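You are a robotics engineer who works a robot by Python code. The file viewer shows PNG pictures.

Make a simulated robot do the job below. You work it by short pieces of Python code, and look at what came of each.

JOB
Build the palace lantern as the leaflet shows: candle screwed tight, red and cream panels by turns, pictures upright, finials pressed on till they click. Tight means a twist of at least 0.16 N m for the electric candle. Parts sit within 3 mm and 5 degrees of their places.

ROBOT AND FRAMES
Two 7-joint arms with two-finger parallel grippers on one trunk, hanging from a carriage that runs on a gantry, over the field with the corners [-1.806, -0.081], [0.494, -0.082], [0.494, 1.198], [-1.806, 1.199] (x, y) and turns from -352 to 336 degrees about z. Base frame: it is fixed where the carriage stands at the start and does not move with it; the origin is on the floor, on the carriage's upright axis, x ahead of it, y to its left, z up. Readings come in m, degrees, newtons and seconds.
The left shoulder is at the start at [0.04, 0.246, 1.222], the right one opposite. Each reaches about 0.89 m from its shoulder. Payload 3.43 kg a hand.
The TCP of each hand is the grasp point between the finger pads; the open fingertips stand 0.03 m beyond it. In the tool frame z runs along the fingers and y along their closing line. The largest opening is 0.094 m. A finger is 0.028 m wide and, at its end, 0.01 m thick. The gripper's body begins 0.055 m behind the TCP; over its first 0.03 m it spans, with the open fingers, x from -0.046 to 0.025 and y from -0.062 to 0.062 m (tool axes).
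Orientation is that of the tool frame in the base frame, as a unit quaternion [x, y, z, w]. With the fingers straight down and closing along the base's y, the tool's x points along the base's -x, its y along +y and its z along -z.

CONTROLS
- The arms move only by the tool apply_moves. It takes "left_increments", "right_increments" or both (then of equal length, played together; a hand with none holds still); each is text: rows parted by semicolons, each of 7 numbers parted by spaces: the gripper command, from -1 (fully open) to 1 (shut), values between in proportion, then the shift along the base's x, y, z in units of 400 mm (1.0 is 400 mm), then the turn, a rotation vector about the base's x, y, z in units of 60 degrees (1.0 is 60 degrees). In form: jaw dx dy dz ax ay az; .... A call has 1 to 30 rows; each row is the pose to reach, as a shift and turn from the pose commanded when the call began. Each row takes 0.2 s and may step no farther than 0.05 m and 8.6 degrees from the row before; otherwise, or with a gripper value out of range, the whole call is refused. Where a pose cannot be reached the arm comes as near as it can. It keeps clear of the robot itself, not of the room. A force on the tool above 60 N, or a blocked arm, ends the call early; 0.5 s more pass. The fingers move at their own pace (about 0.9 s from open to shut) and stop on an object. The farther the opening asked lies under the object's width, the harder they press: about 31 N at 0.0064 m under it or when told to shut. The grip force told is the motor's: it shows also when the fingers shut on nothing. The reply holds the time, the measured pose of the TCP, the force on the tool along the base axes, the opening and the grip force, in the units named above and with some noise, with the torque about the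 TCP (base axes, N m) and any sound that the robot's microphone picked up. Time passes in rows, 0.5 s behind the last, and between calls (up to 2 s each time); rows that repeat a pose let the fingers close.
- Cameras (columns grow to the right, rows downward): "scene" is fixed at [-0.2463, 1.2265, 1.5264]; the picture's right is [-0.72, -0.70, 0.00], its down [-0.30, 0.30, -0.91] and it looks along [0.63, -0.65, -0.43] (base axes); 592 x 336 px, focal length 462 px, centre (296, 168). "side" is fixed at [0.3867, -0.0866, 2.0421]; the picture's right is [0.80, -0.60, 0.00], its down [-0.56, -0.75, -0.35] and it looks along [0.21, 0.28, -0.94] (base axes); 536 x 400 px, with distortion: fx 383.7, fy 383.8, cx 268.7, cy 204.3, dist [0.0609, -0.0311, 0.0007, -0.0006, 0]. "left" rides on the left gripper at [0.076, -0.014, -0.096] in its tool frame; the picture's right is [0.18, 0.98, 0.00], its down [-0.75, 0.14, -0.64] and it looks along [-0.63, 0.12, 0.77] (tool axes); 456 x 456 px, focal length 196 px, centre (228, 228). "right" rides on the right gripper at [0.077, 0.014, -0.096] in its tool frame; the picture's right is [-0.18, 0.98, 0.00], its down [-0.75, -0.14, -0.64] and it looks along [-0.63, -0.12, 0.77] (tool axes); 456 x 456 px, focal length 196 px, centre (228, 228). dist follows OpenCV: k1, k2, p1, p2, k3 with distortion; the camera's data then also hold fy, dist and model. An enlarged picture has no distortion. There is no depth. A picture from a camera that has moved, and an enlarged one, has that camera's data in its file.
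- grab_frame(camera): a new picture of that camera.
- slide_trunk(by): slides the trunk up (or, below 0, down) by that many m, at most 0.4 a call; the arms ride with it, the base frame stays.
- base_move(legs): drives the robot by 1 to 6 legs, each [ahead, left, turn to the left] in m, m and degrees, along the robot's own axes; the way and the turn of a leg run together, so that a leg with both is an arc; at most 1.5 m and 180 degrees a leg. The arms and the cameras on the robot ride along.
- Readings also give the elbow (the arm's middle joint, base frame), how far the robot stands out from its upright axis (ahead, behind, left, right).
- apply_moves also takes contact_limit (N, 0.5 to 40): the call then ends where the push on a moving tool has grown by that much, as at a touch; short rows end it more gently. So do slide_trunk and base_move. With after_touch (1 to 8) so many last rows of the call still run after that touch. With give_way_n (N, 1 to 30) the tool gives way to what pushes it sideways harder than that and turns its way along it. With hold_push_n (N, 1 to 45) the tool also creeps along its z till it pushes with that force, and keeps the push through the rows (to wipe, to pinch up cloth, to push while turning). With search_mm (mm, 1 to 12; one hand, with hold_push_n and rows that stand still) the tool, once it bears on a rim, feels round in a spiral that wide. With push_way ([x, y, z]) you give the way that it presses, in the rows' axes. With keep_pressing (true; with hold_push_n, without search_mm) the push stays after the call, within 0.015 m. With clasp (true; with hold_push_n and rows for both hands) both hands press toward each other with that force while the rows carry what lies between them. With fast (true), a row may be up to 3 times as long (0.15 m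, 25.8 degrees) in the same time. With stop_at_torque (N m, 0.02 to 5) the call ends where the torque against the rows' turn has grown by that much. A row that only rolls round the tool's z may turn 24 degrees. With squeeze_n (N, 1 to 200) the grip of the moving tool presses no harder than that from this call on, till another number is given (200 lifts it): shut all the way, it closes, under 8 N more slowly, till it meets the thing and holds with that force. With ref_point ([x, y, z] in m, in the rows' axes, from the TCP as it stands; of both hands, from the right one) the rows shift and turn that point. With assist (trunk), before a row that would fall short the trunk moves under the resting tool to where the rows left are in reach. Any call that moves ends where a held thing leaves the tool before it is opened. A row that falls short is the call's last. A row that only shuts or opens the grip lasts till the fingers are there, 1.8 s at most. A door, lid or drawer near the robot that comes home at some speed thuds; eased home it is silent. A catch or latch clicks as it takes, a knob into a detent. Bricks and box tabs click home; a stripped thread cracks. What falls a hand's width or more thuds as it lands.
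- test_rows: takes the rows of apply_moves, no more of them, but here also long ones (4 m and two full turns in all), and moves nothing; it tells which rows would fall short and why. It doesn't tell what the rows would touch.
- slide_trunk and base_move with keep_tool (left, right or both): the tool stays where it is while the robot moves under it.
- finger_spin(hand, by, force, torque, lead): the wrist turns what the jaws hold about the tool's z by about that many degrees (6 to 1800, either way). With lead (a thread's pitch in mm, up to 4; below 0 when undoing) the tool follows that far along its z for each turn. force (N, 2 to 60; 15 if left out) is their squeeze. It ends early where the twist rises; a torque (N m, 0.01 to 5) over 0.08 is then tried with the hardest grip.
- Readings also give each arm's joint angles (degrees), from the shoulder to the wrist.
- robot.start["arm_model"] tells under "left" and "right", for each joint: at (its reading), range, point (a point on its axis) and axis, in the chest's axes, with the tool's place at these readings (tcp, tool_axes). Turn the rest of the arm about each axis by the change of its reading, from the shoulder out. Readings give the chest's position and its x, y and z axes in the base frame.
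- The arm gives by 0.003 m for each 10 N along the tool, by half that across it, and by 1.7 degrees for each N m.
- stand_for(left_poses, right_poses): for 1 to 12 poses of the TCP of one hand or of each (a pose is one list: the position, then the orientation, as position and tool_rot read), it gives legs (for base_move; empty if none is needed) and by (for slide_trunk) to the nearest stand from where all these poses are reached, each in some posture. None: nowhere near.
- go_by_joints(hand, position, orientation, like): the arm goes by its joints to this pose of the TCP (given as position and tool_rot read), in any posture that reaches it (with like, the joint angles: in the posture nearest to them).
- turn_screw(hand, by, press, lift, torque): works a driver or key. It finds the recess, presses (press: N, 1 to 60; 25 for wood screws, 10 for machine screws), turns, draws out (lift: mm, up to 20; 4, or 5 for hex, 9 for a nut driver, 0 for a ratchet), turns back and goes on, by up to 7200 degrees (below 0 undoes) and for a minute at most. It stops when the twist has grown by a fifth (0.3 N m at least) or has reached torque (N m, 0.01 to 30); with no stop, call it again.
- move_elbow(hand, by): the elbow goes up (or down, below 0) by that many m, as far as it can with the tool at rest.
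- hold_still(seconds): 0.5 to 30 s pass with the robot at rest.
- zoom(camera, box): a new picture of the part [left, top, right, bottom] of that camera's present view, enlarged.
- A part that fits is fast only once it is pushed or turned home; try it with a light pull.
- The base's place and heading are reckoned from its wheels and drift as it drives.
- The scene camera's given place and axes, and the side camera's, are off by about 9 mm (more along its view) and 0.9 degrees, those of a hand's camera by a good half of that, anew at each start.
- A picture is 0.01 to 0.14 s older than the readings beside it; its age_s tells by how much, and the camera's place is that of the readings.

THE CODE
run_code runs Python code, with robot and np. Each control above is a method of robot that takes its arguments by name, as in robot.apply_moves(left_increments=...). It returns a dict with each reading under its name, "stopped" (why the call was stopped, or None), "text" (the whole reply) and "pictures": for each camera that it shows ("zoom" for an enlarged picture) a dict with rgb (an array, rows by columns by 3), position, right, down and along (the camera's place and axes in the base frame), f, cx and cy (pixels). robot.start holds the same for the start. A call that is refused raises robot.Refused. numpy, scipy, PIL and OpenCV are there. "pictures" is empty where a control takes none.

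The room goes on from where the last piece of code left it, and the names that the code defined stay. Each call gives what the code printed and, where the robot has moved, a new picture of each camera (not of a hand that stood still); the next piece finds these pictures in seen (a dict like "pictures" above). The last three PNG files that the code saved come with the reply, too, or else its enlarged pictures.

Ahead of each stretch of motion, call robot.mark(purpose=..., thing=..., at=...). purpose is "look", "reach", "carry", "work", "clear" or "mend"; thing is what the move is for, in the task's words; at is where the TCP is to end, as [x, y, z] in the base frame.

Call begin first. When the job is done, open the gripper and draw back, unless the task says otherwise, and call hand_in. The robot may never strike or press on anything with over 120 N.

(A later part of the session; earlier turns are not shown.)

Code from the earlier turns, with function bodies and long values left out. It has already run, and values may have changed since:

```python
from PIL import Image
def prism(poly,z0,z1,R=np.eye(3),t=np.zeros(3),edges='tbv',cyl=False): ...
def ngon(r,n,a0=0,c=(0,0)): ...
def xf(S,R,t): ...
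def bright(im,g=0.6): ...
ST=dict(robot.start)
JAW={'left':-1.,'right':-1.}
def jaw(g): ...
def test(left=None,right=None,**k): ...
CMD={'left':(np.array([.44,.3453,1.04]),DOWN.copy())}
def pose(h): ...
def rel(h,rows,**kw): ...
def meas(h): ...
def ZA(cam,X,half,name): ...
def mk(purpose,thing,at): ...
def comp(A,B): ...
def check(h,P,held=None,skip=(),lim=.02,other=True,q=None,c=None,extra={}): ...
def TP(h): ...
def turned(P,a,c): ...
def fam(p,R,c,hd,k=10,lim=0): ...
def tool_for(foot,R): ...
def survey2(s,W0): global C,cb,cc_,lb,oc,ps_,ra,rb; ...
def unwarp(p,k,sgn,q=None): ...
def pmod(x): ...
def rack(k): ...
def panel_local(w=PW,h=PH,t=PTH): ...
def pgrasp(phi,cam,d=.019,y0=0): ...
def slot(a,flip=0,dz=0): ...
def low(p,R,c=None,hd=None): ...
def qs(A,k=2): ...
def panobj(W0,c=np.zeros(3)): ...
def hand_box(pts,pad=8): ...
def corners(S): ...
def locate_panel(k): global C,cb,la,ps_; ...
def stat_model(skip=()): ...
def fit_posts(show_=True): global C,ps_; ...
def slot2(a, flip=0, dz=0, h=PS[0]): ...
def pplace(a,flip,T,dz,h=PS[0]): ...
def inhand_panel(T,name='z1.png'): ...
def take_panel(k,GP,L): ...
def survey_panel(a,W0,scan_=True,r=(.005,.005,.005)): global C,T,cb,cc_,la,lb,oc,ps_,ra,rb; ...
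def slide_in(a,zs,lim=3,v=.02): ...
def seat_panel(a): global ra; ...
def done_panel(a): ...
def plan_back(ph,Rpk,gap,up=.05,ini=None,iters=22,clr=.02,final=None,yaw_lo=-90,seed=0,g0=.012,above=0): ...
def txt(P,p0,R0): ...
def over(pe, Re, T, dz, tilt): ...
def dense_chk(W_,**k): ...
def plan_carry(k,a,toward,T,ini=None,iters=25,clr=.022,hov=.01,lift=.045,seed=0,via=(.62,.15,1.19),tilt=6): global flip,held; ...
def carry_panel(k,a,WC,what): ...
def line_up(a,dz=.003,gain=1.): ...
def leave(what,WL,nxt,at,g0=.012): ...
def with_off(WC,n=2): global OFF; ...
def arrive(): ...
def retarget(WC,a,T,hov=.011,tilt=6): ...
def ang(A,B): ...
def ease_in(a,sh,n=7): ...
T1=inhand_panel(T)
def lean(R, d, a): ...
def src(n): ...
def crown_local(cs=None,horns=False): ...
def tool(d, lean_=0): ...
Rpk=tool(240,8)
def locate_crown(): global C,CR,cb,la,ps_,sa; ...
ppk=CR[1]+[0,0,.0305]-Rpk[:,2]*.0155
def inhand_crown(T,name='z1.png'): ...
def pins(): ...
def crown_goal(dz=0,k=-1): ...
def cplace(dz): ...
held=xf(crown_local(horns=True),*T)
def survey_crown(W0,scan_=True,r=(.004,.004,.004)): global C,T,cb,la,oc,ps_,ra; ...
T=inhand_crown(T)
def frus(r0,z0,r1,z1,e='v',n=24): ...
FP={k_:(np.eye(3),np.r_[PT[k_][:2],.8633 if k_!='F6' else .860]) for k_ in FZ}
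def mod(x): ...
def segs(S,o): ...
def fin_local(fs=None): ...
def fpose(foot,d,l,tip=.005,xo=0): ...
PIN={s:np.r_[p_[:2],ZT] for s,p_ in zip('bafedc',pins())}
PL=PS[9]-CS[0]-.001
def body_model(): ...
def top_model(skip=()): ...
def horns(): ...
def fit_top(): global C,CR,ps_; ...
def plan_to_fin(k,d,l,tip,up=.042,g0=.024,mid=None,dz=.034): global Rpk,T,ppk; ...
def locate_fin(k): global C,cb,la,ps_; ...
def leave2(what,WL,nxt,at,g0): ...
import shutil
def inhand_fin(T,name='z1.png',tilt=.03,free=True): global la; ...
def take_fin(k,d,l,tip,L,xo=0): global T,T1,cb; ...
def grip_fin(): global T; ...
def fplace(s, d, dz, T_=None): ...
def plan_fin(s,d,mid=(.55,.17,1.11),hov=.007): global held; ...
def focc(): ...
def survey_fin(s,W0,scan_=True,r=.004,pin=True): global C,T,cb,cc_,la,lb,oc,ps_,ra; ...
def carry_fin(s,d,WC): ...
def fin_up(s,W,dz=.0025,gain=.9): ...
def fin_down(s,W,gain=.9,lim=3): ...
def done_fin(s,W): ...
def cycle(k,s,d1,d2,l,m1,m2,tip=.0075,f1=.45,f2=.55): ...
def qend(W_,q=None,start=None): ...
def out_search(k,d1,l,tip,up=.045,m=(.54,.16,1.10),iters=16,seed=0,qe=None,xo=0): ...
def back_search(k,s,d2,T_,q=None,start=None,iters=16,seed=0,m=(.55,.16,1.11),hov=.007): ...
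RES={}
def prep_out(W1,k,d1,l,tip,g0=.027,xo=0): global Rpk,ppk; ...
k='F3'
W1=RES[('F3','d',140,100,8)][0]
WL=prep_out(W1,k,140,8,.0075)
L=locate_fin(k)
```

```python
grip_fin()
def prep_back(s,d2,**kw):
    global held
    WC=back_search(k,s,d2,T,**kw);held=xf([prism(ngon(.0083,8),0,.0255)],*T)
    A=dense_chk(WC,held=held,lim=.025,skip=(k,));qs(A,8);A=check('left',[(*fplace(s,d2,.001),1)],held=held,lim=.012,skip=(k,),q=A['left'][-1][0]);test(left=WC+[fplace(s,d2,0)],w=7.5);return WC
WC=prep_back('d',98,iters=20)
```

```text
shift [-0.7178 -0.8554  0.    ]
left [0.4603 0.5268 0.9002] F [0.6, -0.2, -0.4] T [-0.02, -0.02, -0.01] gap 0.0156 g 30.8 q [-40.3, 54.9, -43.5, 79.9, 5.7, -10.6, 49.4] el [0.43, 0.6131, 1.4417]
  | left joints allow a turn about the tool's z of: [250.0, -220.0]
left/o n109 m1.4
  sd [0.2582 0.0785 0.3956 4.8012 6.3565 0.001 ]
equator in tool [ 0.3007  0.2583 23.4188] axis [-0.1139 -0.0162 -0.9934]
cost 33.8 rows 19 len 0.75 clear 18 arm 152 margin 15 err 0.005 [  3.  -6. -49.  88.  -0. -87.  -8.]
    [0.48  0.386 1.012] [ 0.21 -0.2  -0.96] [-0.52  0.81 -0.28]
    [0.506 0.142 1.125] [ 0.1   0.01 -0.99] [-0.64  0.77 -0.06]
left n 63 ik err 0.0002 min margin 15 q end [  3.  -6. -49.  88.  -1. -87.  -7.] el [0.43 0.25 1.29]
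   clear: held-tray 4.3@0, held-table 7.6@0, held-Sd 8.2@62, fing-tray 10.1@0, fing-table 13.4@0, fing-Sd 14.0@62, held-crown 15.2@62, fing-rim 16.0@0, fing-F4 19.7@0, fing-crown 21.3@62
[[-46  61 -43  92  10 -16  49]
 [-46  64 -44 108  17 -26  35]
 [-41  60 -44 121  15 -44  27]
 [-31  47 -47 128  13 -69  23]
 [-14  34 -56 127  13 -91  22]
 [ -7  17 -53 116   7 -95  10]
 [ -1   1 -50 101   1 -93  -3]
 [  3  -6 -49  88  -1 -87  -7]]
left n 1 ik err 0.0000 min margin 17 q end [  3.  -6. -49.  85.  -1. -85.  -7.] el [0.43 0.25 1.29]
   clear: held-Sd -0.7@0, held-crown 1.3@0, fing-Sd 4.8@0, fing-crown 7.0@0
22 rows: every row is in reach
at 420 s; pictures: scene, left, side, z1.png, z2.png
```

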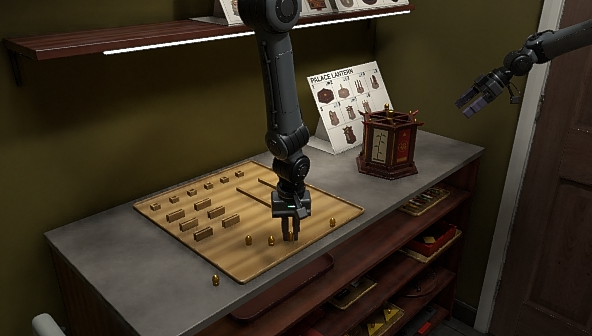

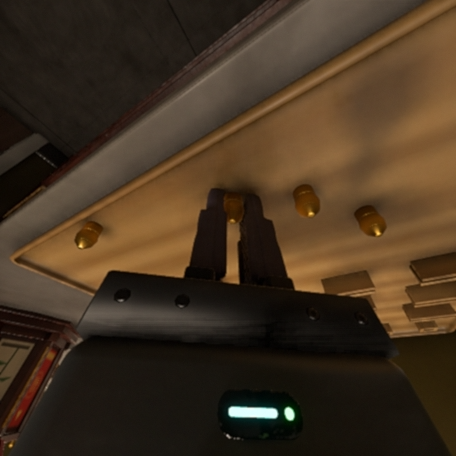

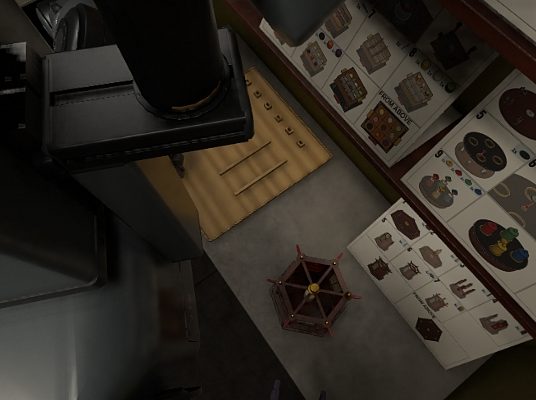

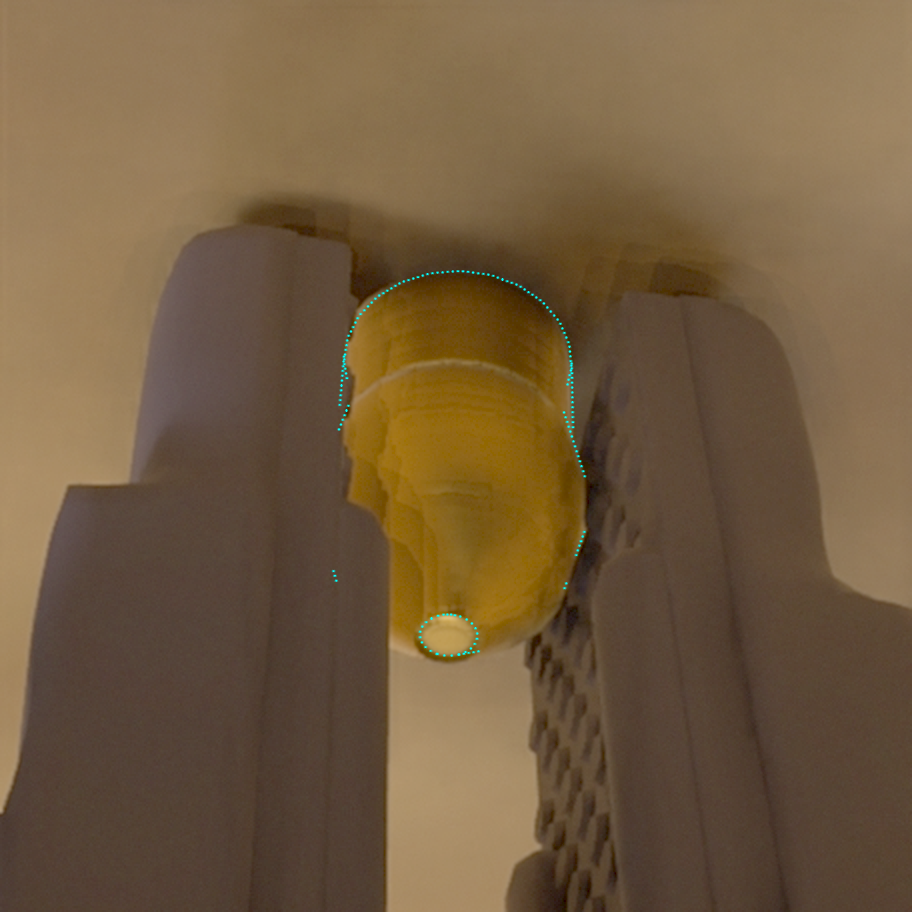

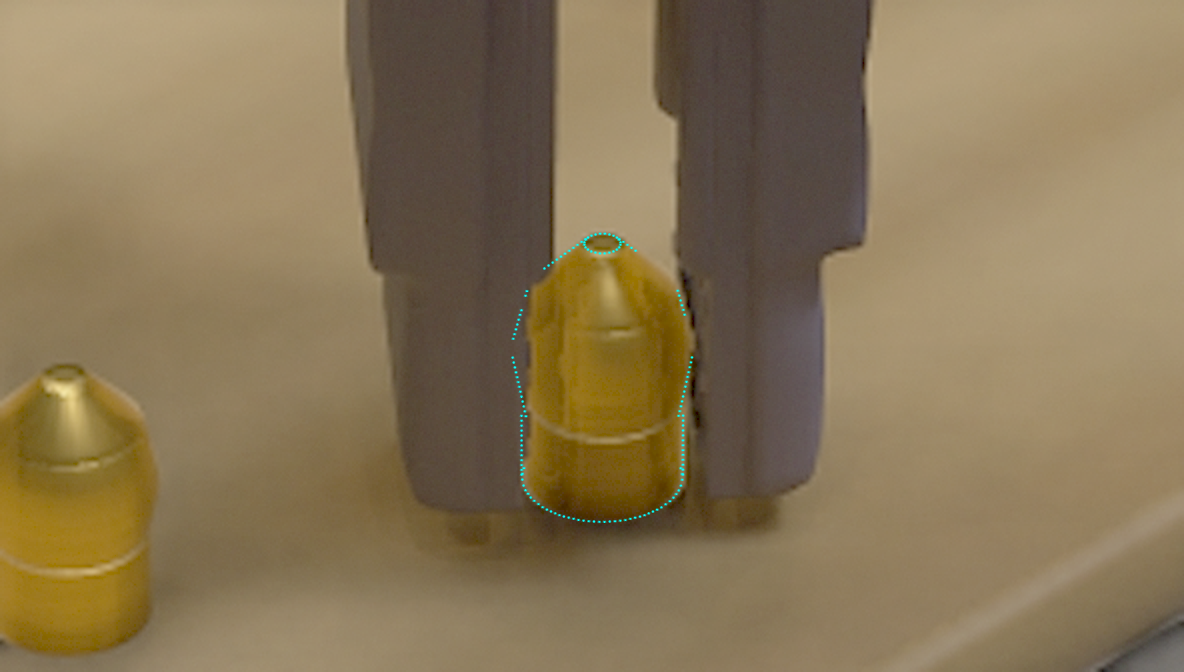

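```python
T=inhand_fin((T1[0],T1[1]+[0,.0011,0]),tilt=.004)
pe,Re=fplace('d',98,PL+.007);WC=WC[:-2]+[(pe+[0,.01,.028],Re),(pe,Re)];qend(WC);test(left=WC+[fplace('d',98,0)],w=7.5)
BL=np.array([.001,.0005,0])
r=carry_fin('d',98,WC)
W=survey_fin('d',arrive())
```

```text
left/o n112 m1.6
  sd [0.2071 0.0663 0.3192 3.0111 3.4443 0.001 ]
equator in tool [-0.0213  0.4176 23.7624] axis [-0.1377 -0.0012 -0.9905]
   margin 15 q1min -46 q2min -5 q4max 129 q6min -94 end [  3.  -5. -50.  89.  -1. -86.  -6.] rows 21
22 rows: every row is in reach
OFF [-0.9042 -3.0845 -0.1292]
left [ 0.5319 -0.1173  1.0899] F [0.3, -0.1, 0.0] T [0.0, -0.03, 0.02] gap 0.0156 g 30.9 q [2.8, -4.6, -50.4, 88.5, 0.1, -85.9, -6.0] el [0.4346, 0.2599, 1.2888]
  | left joints allow a turn about the tool's z of: [310.0, -80.0]
  left err mm [ 0.7  2.9 -1.3] deg [-0.11 -0.23  0.39]
left scan [-0.   0.5 -0. ]
scene/o n88 m1.5 scene/s n604 m1.6 scene/o n56 m0.6 scene/s n1756 m0.8 right/o n49 m0.7 right/s n1377 m0.9 left/o n106 m0.8 left/s n368 m1.7 left/o n47 m1.2 left/s n1532 m1.0
  sd [0.0658 0.0973 0.093  4.622  5.2969 0.0744 0.1163]
pin moved [-0.27  0.01] foot vs pin (x,y) mm [0.29 0.43] over crown 15.88 over tip 6.78 tilt [ 0.46 -0.07]
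left true-reading [0.3432 0.6566 1.1453] [ 0.0708  0.0494 -0.1203]
equator in tool [-0.05  0.31 23.73] [-0.141  0.01  -0.99 ]
at 425 s; pictures: scene, left, side, z1.png, z2.png, z3.png
```

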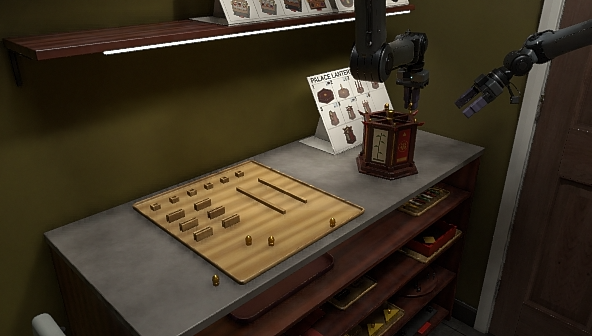

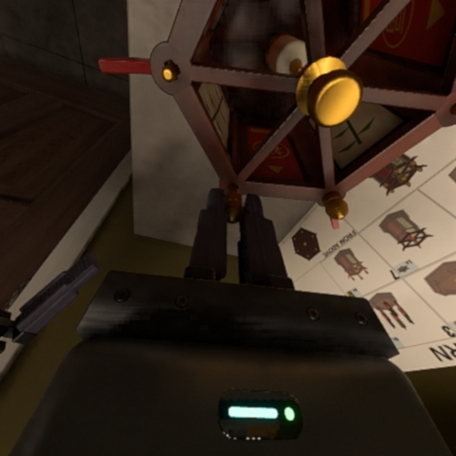

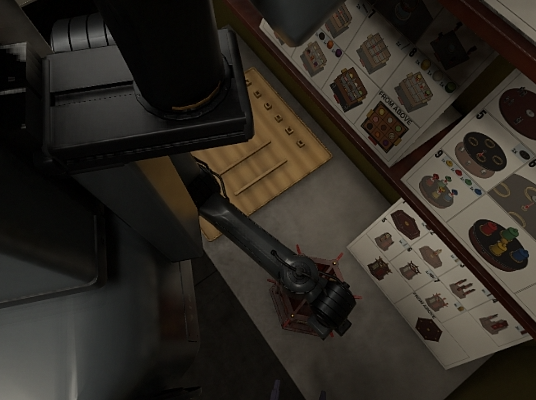

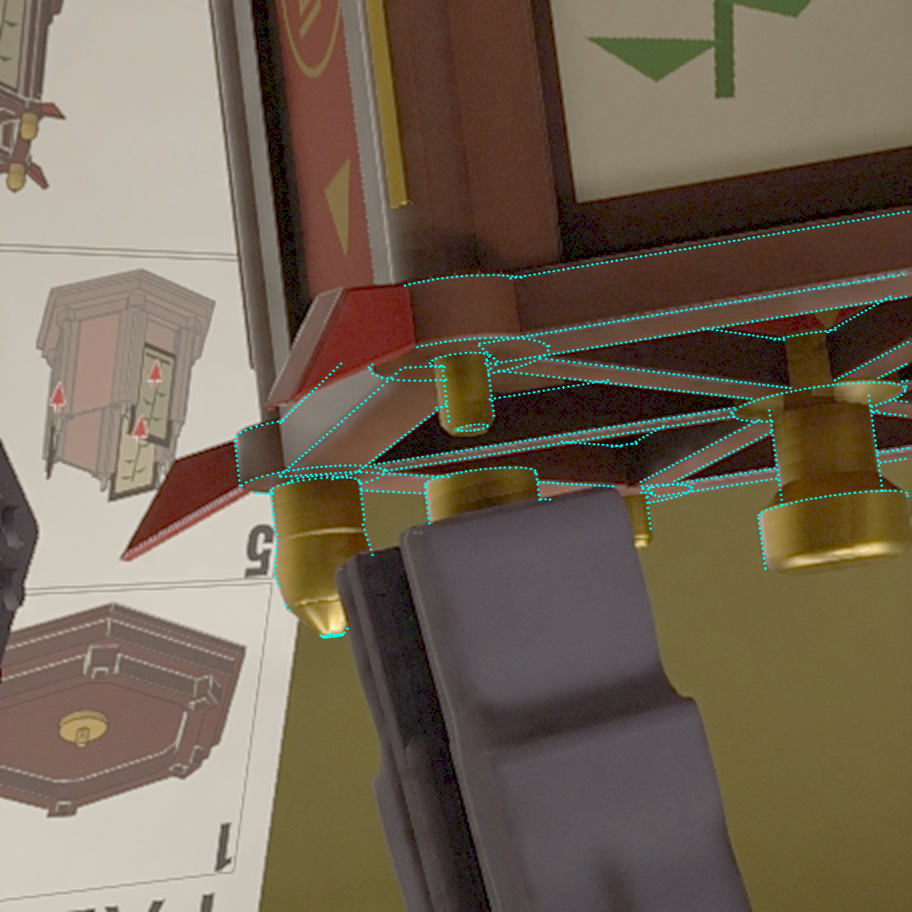

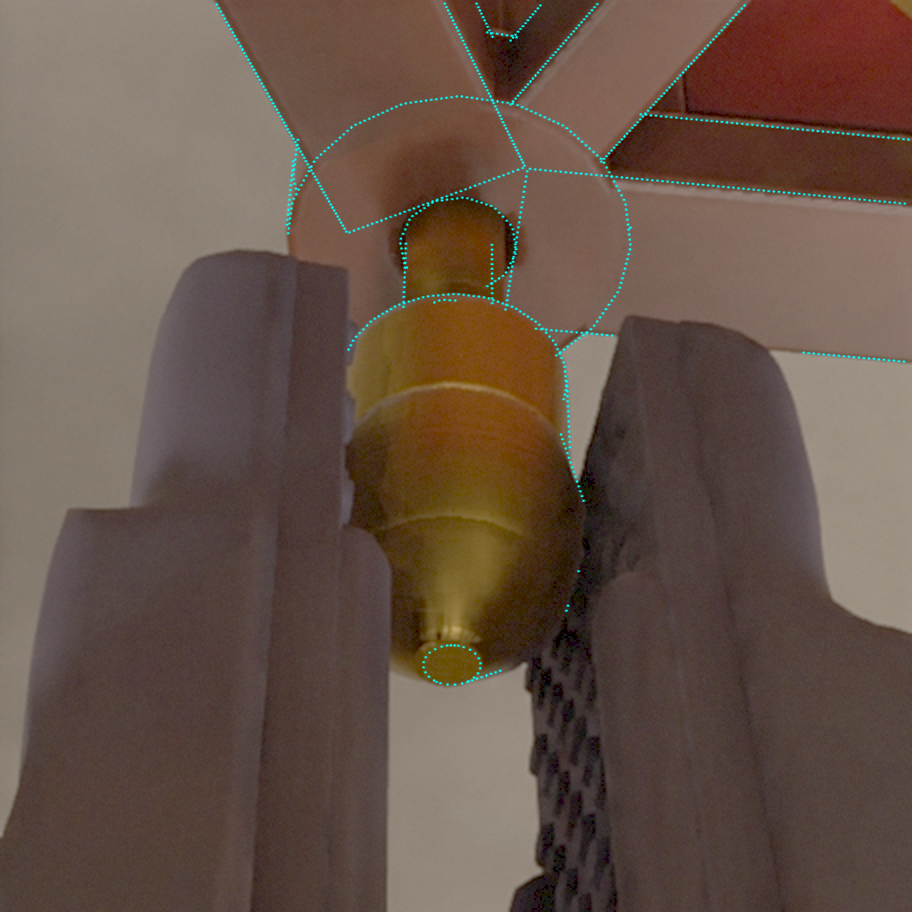

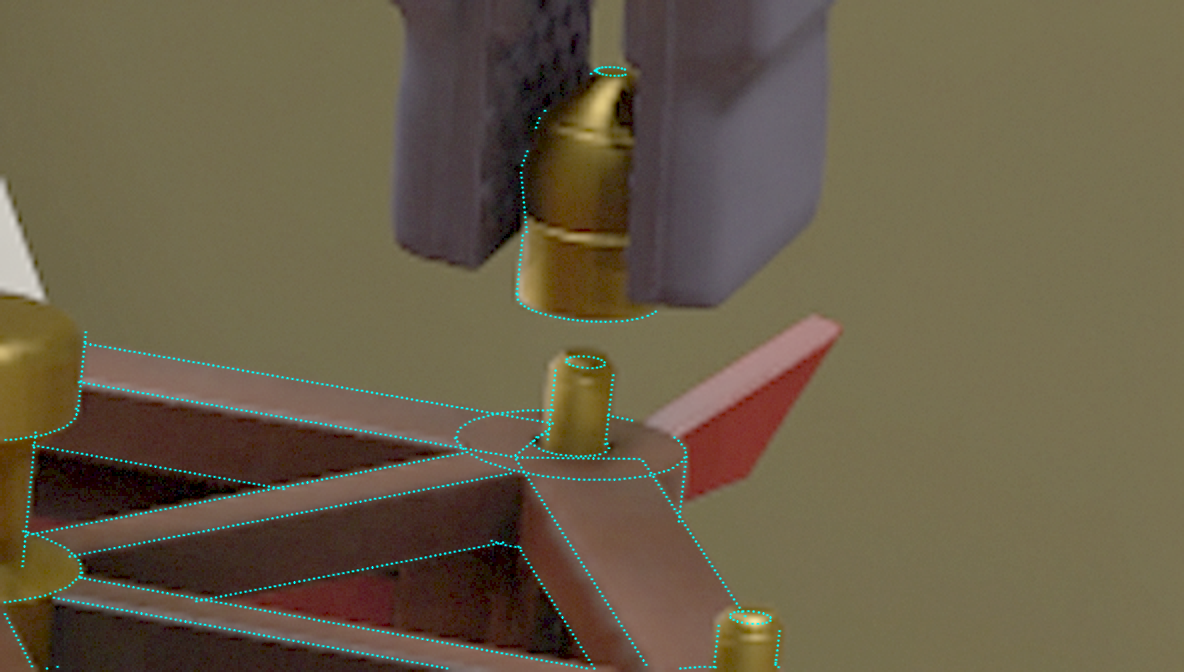

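```python
PL=.0101;PINL=[frus(.0033,0,.0033,PL-.001,'v',12),frus(.0033,PL-.001,.0023,PL,'t',12)]
def fin_down(s,W,gain=.7,lim=5):
    o=(PIN[s]-W[1])*[gain,gain,0];h=W[1][2]-PIN[s][2];m0=meas('left')[0];c0=pose('left');g=max(.0005,h-PL-.0012)
    zs=([g*.5] if g>.002 else[])+[g]+list(np.arange(g+.0016,h+.004,.0016))
    mk('work','finial',c0[0]+o-[0,0,h-.001])
    r=rel('left',[(None,o+[0,0,-z_]) for z_ in zs],contact_limit=lim);d=meas('left')[0]-m0;print('moved',d*1000,'of',h*1000)
    CMD['left']=(c0[0]+o+[0,0,d[2]],c0[1])
    return survey_fin(s,comp(TP('left'),T),r=.002,pin=False)
W=fin_down('d',W,gain=.5)
```

```text
STOPPED stopped in row 11 (left hand): the force on the tool changed by as much as was asked; the commanded pose now lies on the row's line, as far along as the tool got
left [ 0.5314 -0.1182  1.0757] F [-0.7, -0.2, -0.4] T [0.0, 0.04, -0.03] gap 0.0156 g 30.9 q [3.0, -4.9, -50.2, 85.7, -0.2, -83.5, -6.4] el [0.437, 0.2568, 1.284]
  | left joints allow a turn about the tool's z of: [310.0, -60.0]
  | heard: snap
  | stopped in row 11 (left hand): the force on the tool changed by as much as was asked; the commanded pose now lies on the row's line, as far along as the tool got
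moved [ -0.5  -0.9 -14.2] of 15.879472385742277
left scan [ 1. -1. -1.]
scene/o n53 m1.1 scene/s n596 m1.7 scene/o n35 m1.1 scene/s n1739 m0.9 right/o n24 m0.5 right/s n1187 m1.0 left/o n88 m1.2 left/s n356 m1.2 left/o n41 m0.9 left/s n1552 m1.1
  sd [0.0655 0.103  0.1002 4.5115 5.6062 0.3    0.3   ]
pin moved [0. 0.] foot vs pin (x,y) mm [ 0.45 -0.69] over crown 0.75 over tip -9.35 tilt [0.28 0.05]
left true-reading [0.8459 0.44   0.1511] [ 0.088  -0.2315 -0.2401]
equator in tool [-0.05  0.39 23.66] [-0.139  0.009 -0.99 ]
at 428 s; pictures: scene, left, side, z1.png, z2.png, z3.png
```

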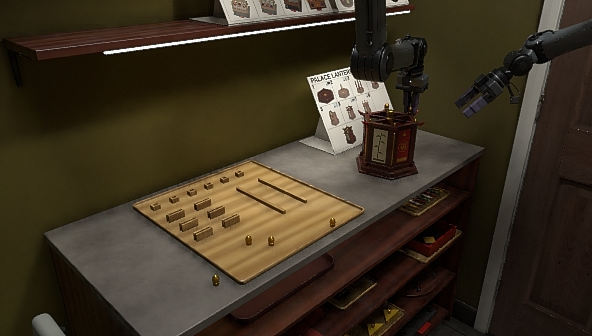

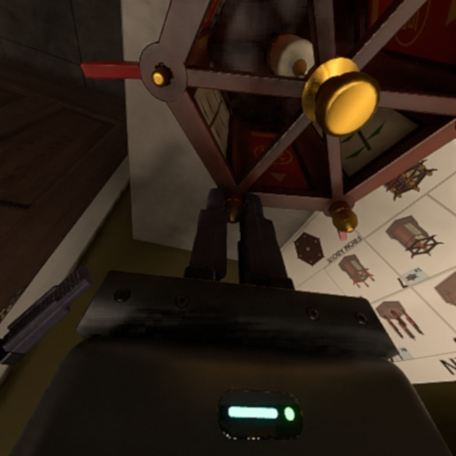

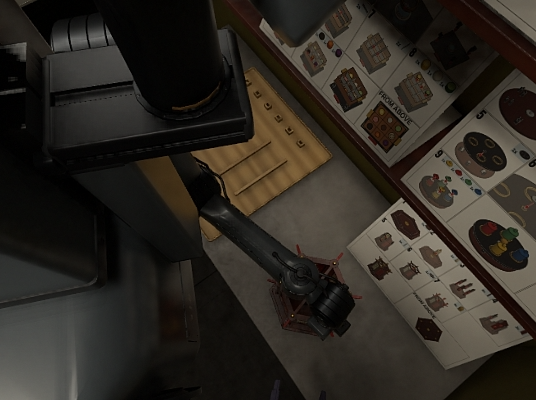

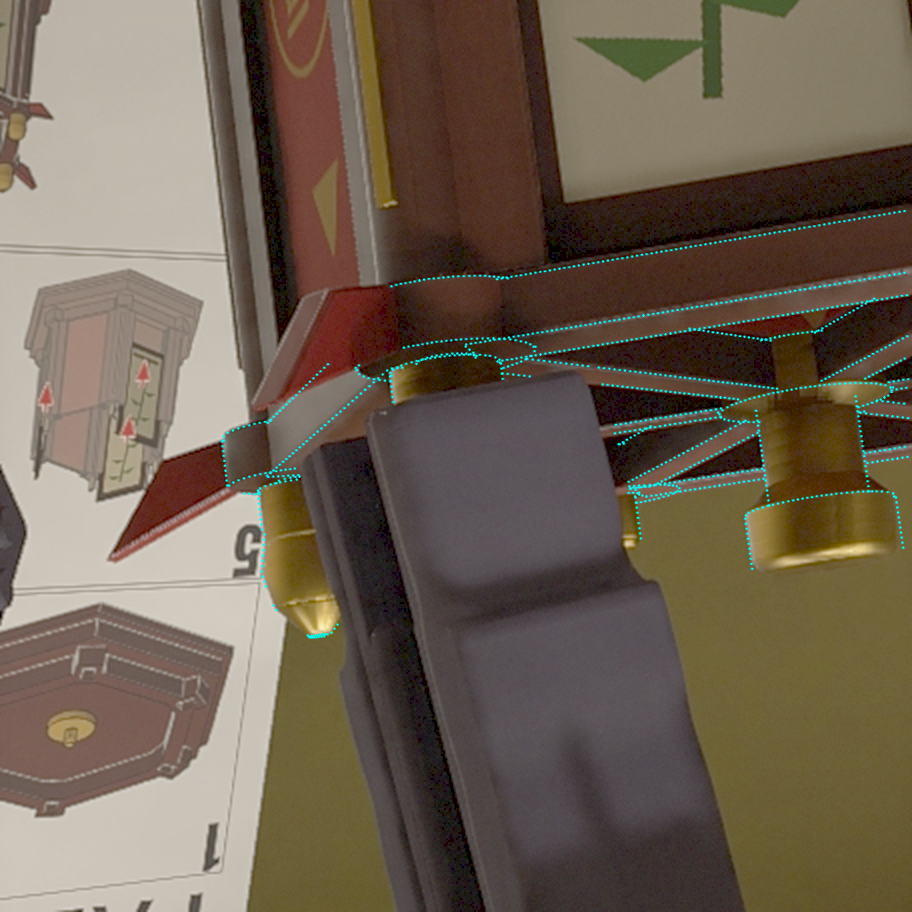

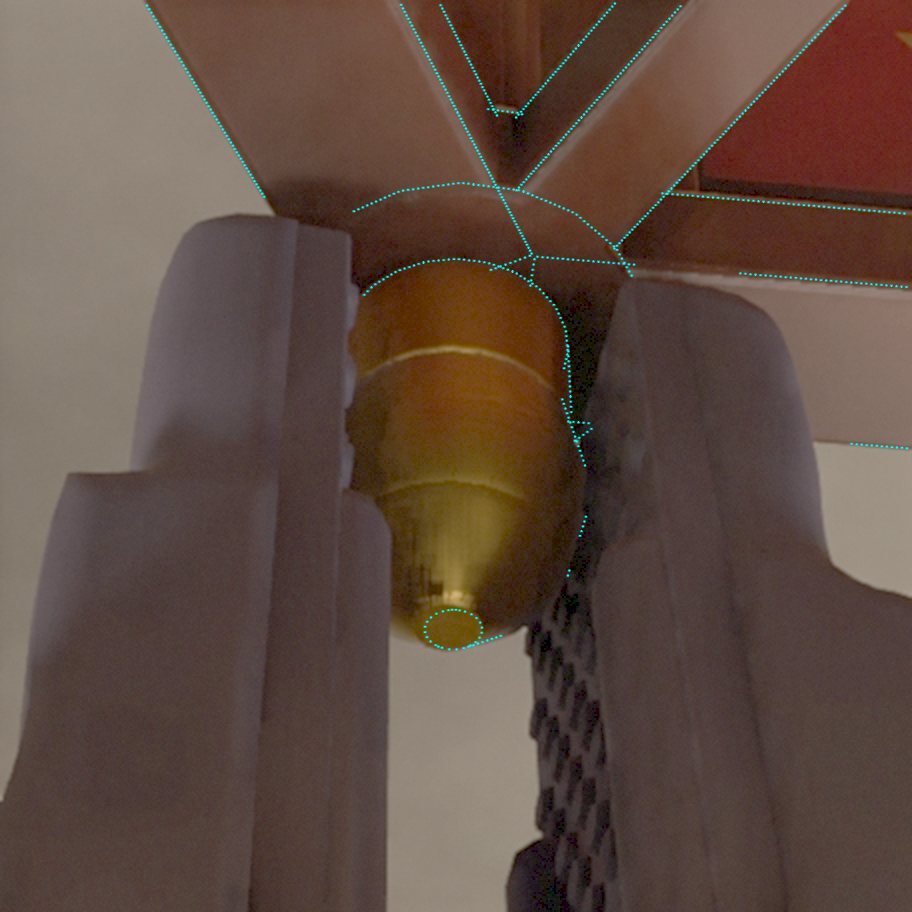

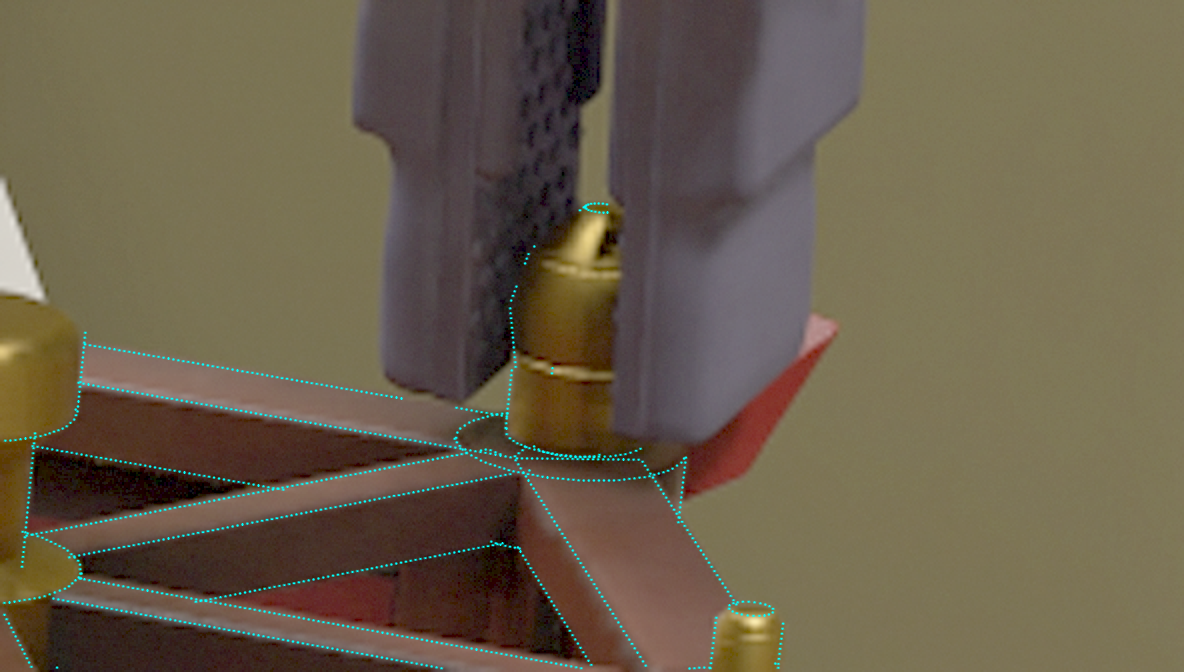

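```python
def pull_check(s,W,up=.0026):
    mk('work','finial',pose('left')[0]);m0=meas('left')[0];X=PIN[s]+[0,0,.01]
    a0=ZA('scene',X,9,'z1.png')
    r=rel('left',[(None,[0,0,z_]) for z_ in (up/2,up,up,up)]);f=ST['left_mean force'];print('pull: moved',(meas('left')[0]-m0)*1000,'mean force',f)
    a1=ZA('scene',X,9,'z1.png')
    if f[2]<-.9:
        r=rel('left',[(None,[0,0,-z_]) for z_ in (up/2,up+.0004,up+.0004,up+.0004)]);print('back: moved',(meas('left')[0]-m0)*1000,'mean force',ST['left_mean force'])
    a2=ZA('scene',X,9,'z1.png')
    Image.fromarray(np.hstack([bright(a['rgb'],.45)[60:620,372:812] for a in(a0,a1,a2)])).save('z1.png');return f[2]<-.9
ok=pull_check('d',W);print(ok)
if ok:
    done_fin('d',W);k='F4';W1,pp,Rp=out_search(k,205,4,.0075,up=.05,m=(.52,.13,1.12),iters=20);qend(W1+[(pp,Rp)]);WL=prep_out(W1,k,205,4,.0075)
```

```text
left [ 0.5309 -0.1195  1.078 ] F [0.6, 0.7, -2.0] T [0.0, 0.03, 0.0] gap 0.0156 g 31.1 q [2.9, -4.8, -50.2, 86.2, -0.2, -83.8, -6.3] el [0.4364, 0.258, 1.2846]
  | left joints allow a turn about the tool's z of: [310.0, -60.0]
pull: moved [-0.5 -1.3  2.3] mean force [-0.31, 0.26, -2.16]
left [ 0.5311 -0.118   1.0767] F [-0.1, -0.7, -0.3] T [0.01, 0.02, -0.05] gap 0.0156 g 31.2 q [2.9, -4.8, -50.3, 85.8, -0.2, -83.4, -6.3] el [0.4364, 0.258, 1.2846]
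  | left joints allow a turn about the tool's z of: [310.0, -60.0]
back: moved [-0.3  0.2  1. ] mean force [0.11, 0.05, 0.02]
True
cost 34.9 rows 20 len 0.79 clear 26 arm 153 margin 15 err 0.003 [-46.  62. -37.  86.   0. -17. 118.]
    [0.527 0.127 1.123] [ 0.22 -0.14 -0.97] [-0.64  0.73 -0.25]
    [0.487 0.409 1.013] [ 0.17 -0.04 -0.99] [-0.99 -0.04 -0.17]
   margin 15 q1min -51 q2min -4 q4max 129 q6min -91 end [-41.  56. -38.  77.  -2. -14. 114.] rows 23
left n 69 ik err 0.0002 min margin 15 q end [-40.  56. -39.  77.  -1. -14. 115.] el [0.44 0.62 1.45]
   clear: fing-Nd 4.9@0, fing-F4 4.9@64, fing-tray 6.5@68, fing-table 9.8@68, fing-Sd 10.3@0, fing-crown 10.9@0, fing-W223 21.8@0, fing-W283 21.8@0
23 rows: every row is in reach
at 430 s; pictures: scene, side, z1.png
```

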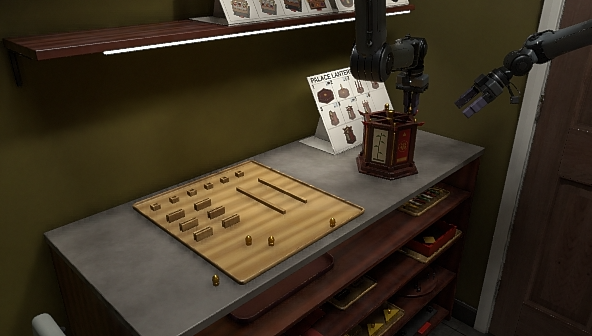

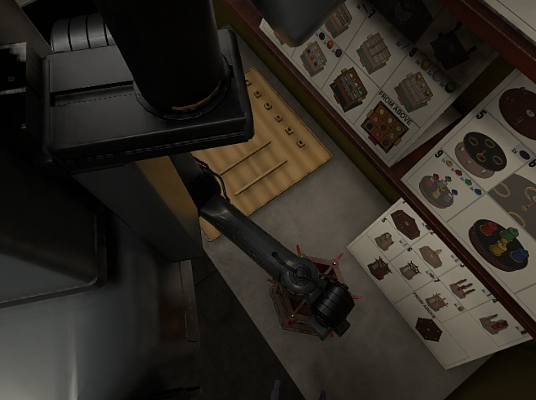

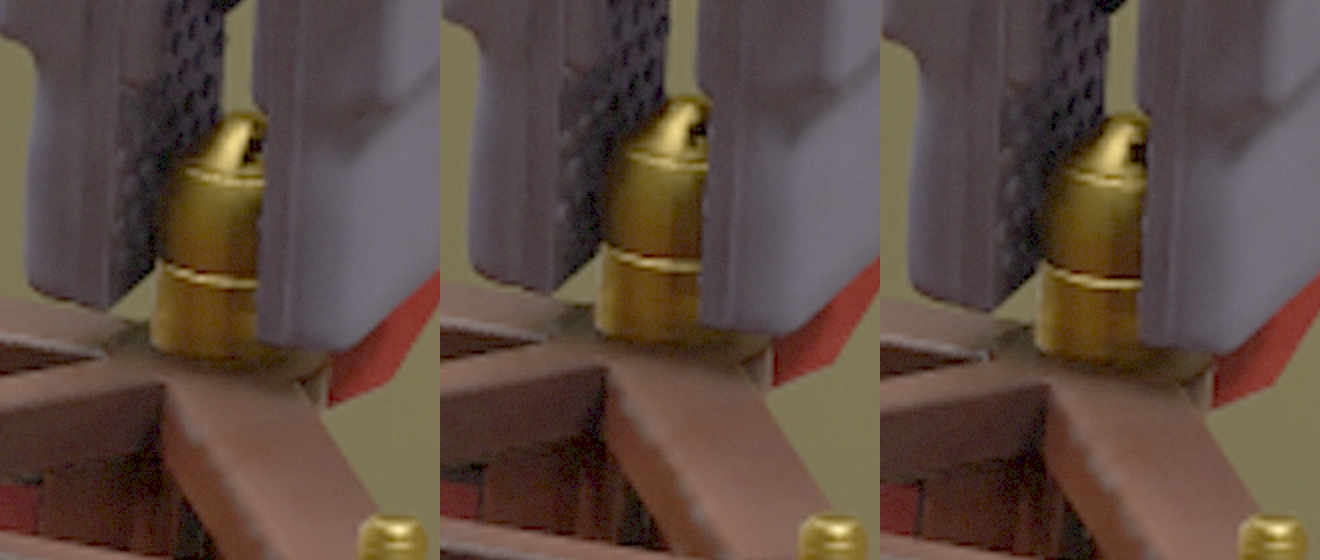

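```python
r=leave2('finial',WL,'finial',ppk,.027)
fit_top();shutil.copy('z2.png','top_scene.png')
L=locate_fin(k)
```

```text
left [ 0.5311 -0.118   1.0767] F [0.7, 0.1, -0.5] T [0.04, -0.03, -0.03] gap 0.0273 g 0.0 q [2.9, -4.8, -50.3, 85.8, -0.2, -83.4, -6.3] el [0.4364, 0.258, 1.2846]
  | left joints allow a turn about the tool's z of: [310.0, -60.0]
left [0.4771 0.5709 0.9332] F [0.1, 1.0, 0.5] T [0.02, 0.01, -0.04] gap 0.0273 g 0.0 q [-49.5, 59.3, -30.8, 85.9, -1.2, -16.8, 114.5] el [0.4351, 0.6297, 1.4761]
  | left joints allow a turn about the tool's z of: [310.0, -160.0]
  left err mm [-3.6 -0.6 -1. ] deg [-0.24 -0.28  0.19]
crown vs goal [0.07 0.43 0.79] [ 0.02 -0.04  0.06]
b pin off socket [-0.5 -0.1] over crown 0.1 | a pin off socket [0.1 0.5] over crown 0.2 | f pin off socket [0.  0.1] over crown 0.2 | e pin off socket [ 0.3 -0. ] over crown 0.3 | d finial off socket [0.1 0.1] over crown 1.1 | c finial off socket [-0.6  0.3] over crown 1.2 | 
scan [ 0.3 -1.2 -0. ]
left/o n93 m0.8 scene/o n56 m0.4
  sd [0.2657 0.2551 0.0969]
finial [ 0.0087  0.0954 -0.0113] true-reading [ 1.5305 -3.4406  0.1856] [ 0.2387  0.293  -0.195 ]
at 435 s; pictures: scene, left, side, top_scene.png, z1.png, z2.png
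```

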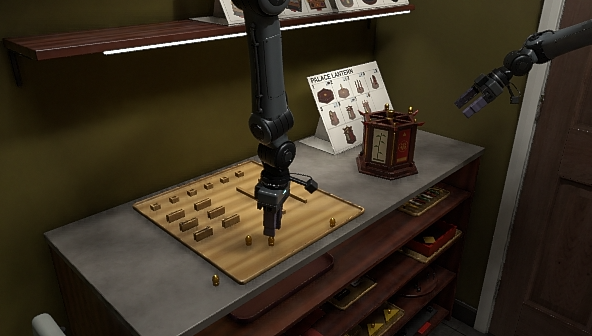

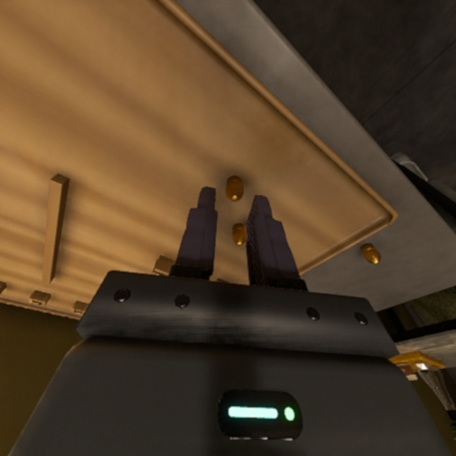

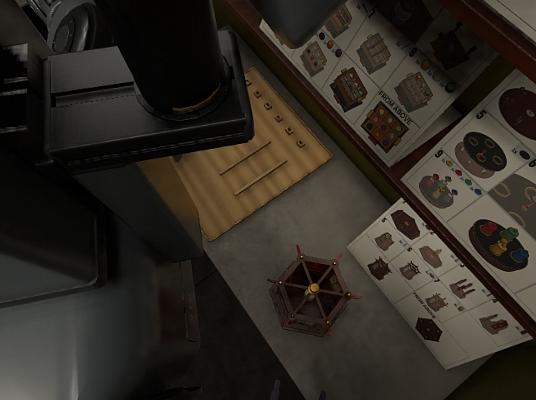

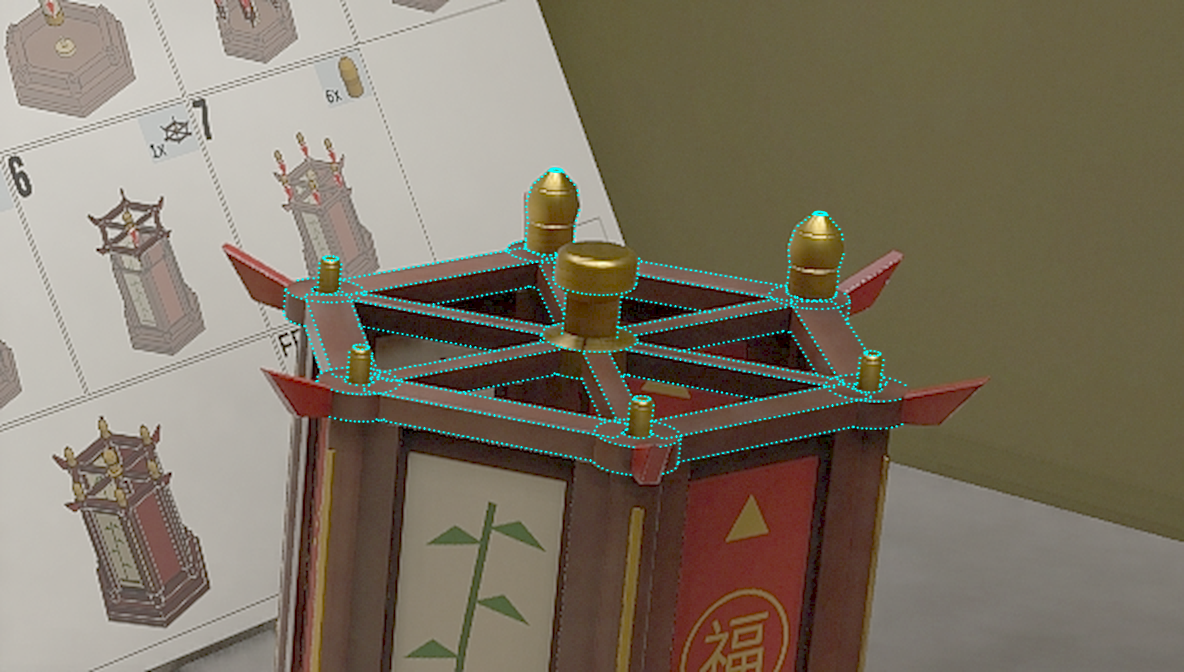

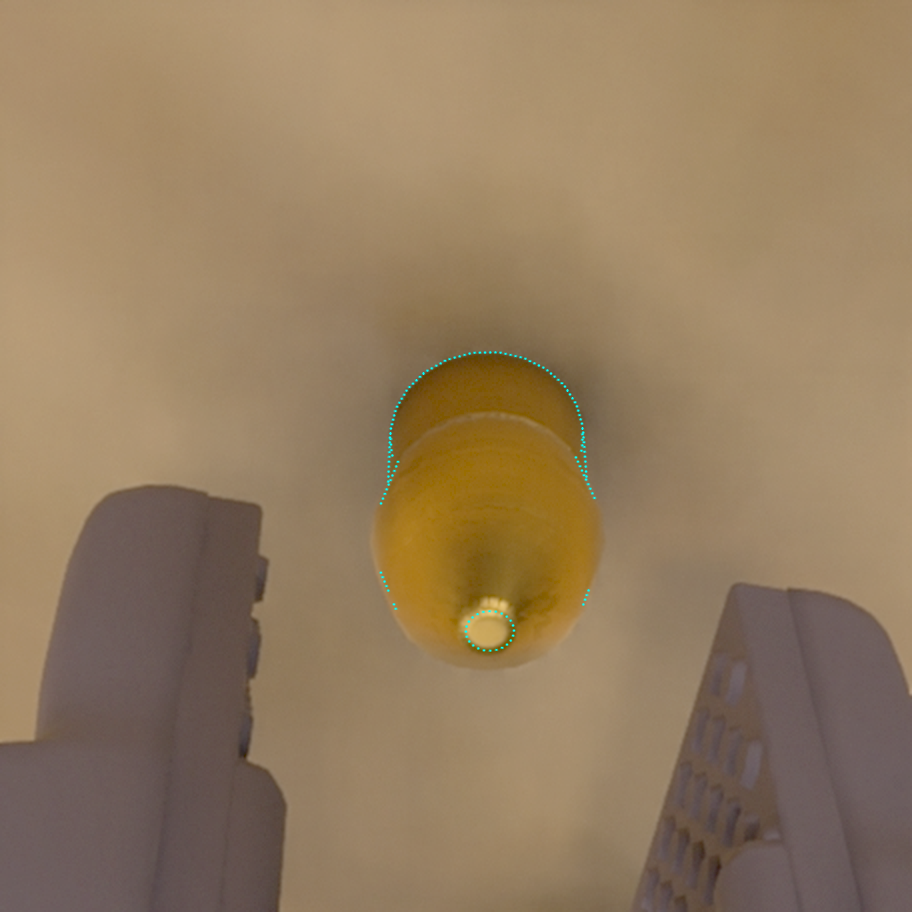

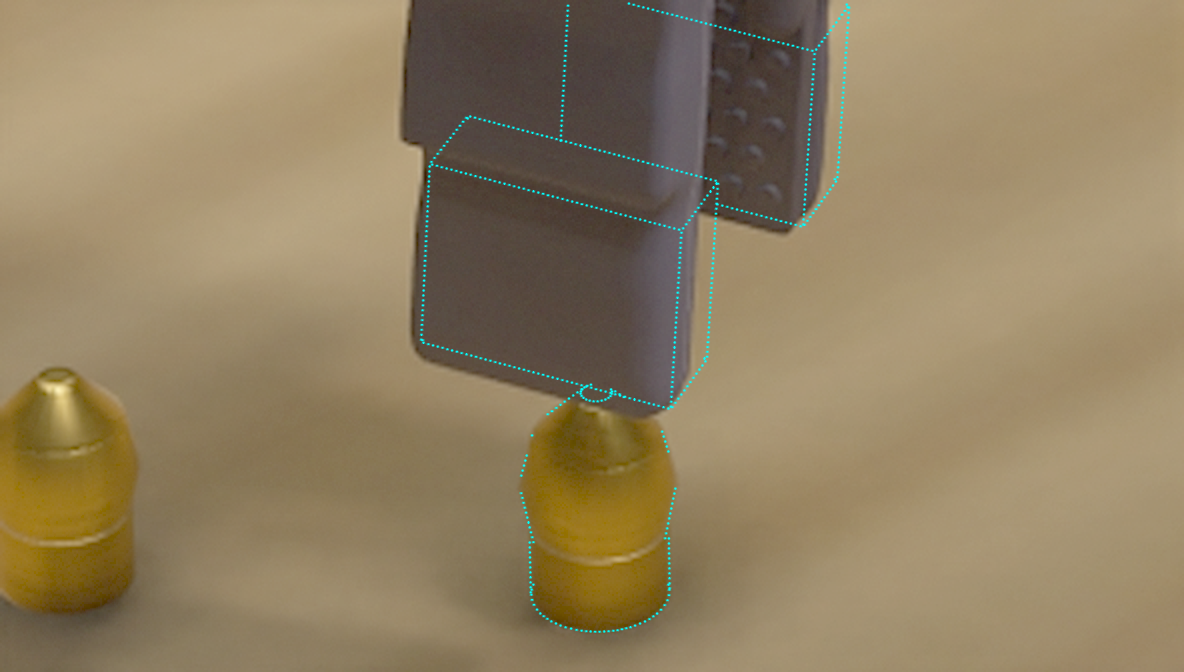

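```python
L=(L[0]-[0,0,.0008],L[1])
take_fin(k,205,4,.007,L)
```

```text
left [0.4829 0.5753 0.9008] F [0.2, 0.5, 0.1] T [-0.05, -0.02, -0.03] gap 0.0273 g 0.1 q [-43.4, 54.0, -32.4, 77.1, -3.4, -13.8, 111.0] el [0.42, 0.6167, 1.4479]
  | left joints allow a turn about the tool's z of: [330.0, -190.0]
  left err mm [2.2 3.7 1.1] deg [-0.24 -0.28  0.19]
planned [-0. -0. 23.] [-0.0698 -0.     -0.9976]
left/o n110 m1.5
  sd [0.1999 0.0597 0.3365 2.6121 2.6431 0.001 ]
equator in tool [ 2.2653  0.4042 23.48  ] axis [-0.0673 -0.0001 -0.9977]
at 437 s; pictures: scene, left, side, z1.png, z2.png
```

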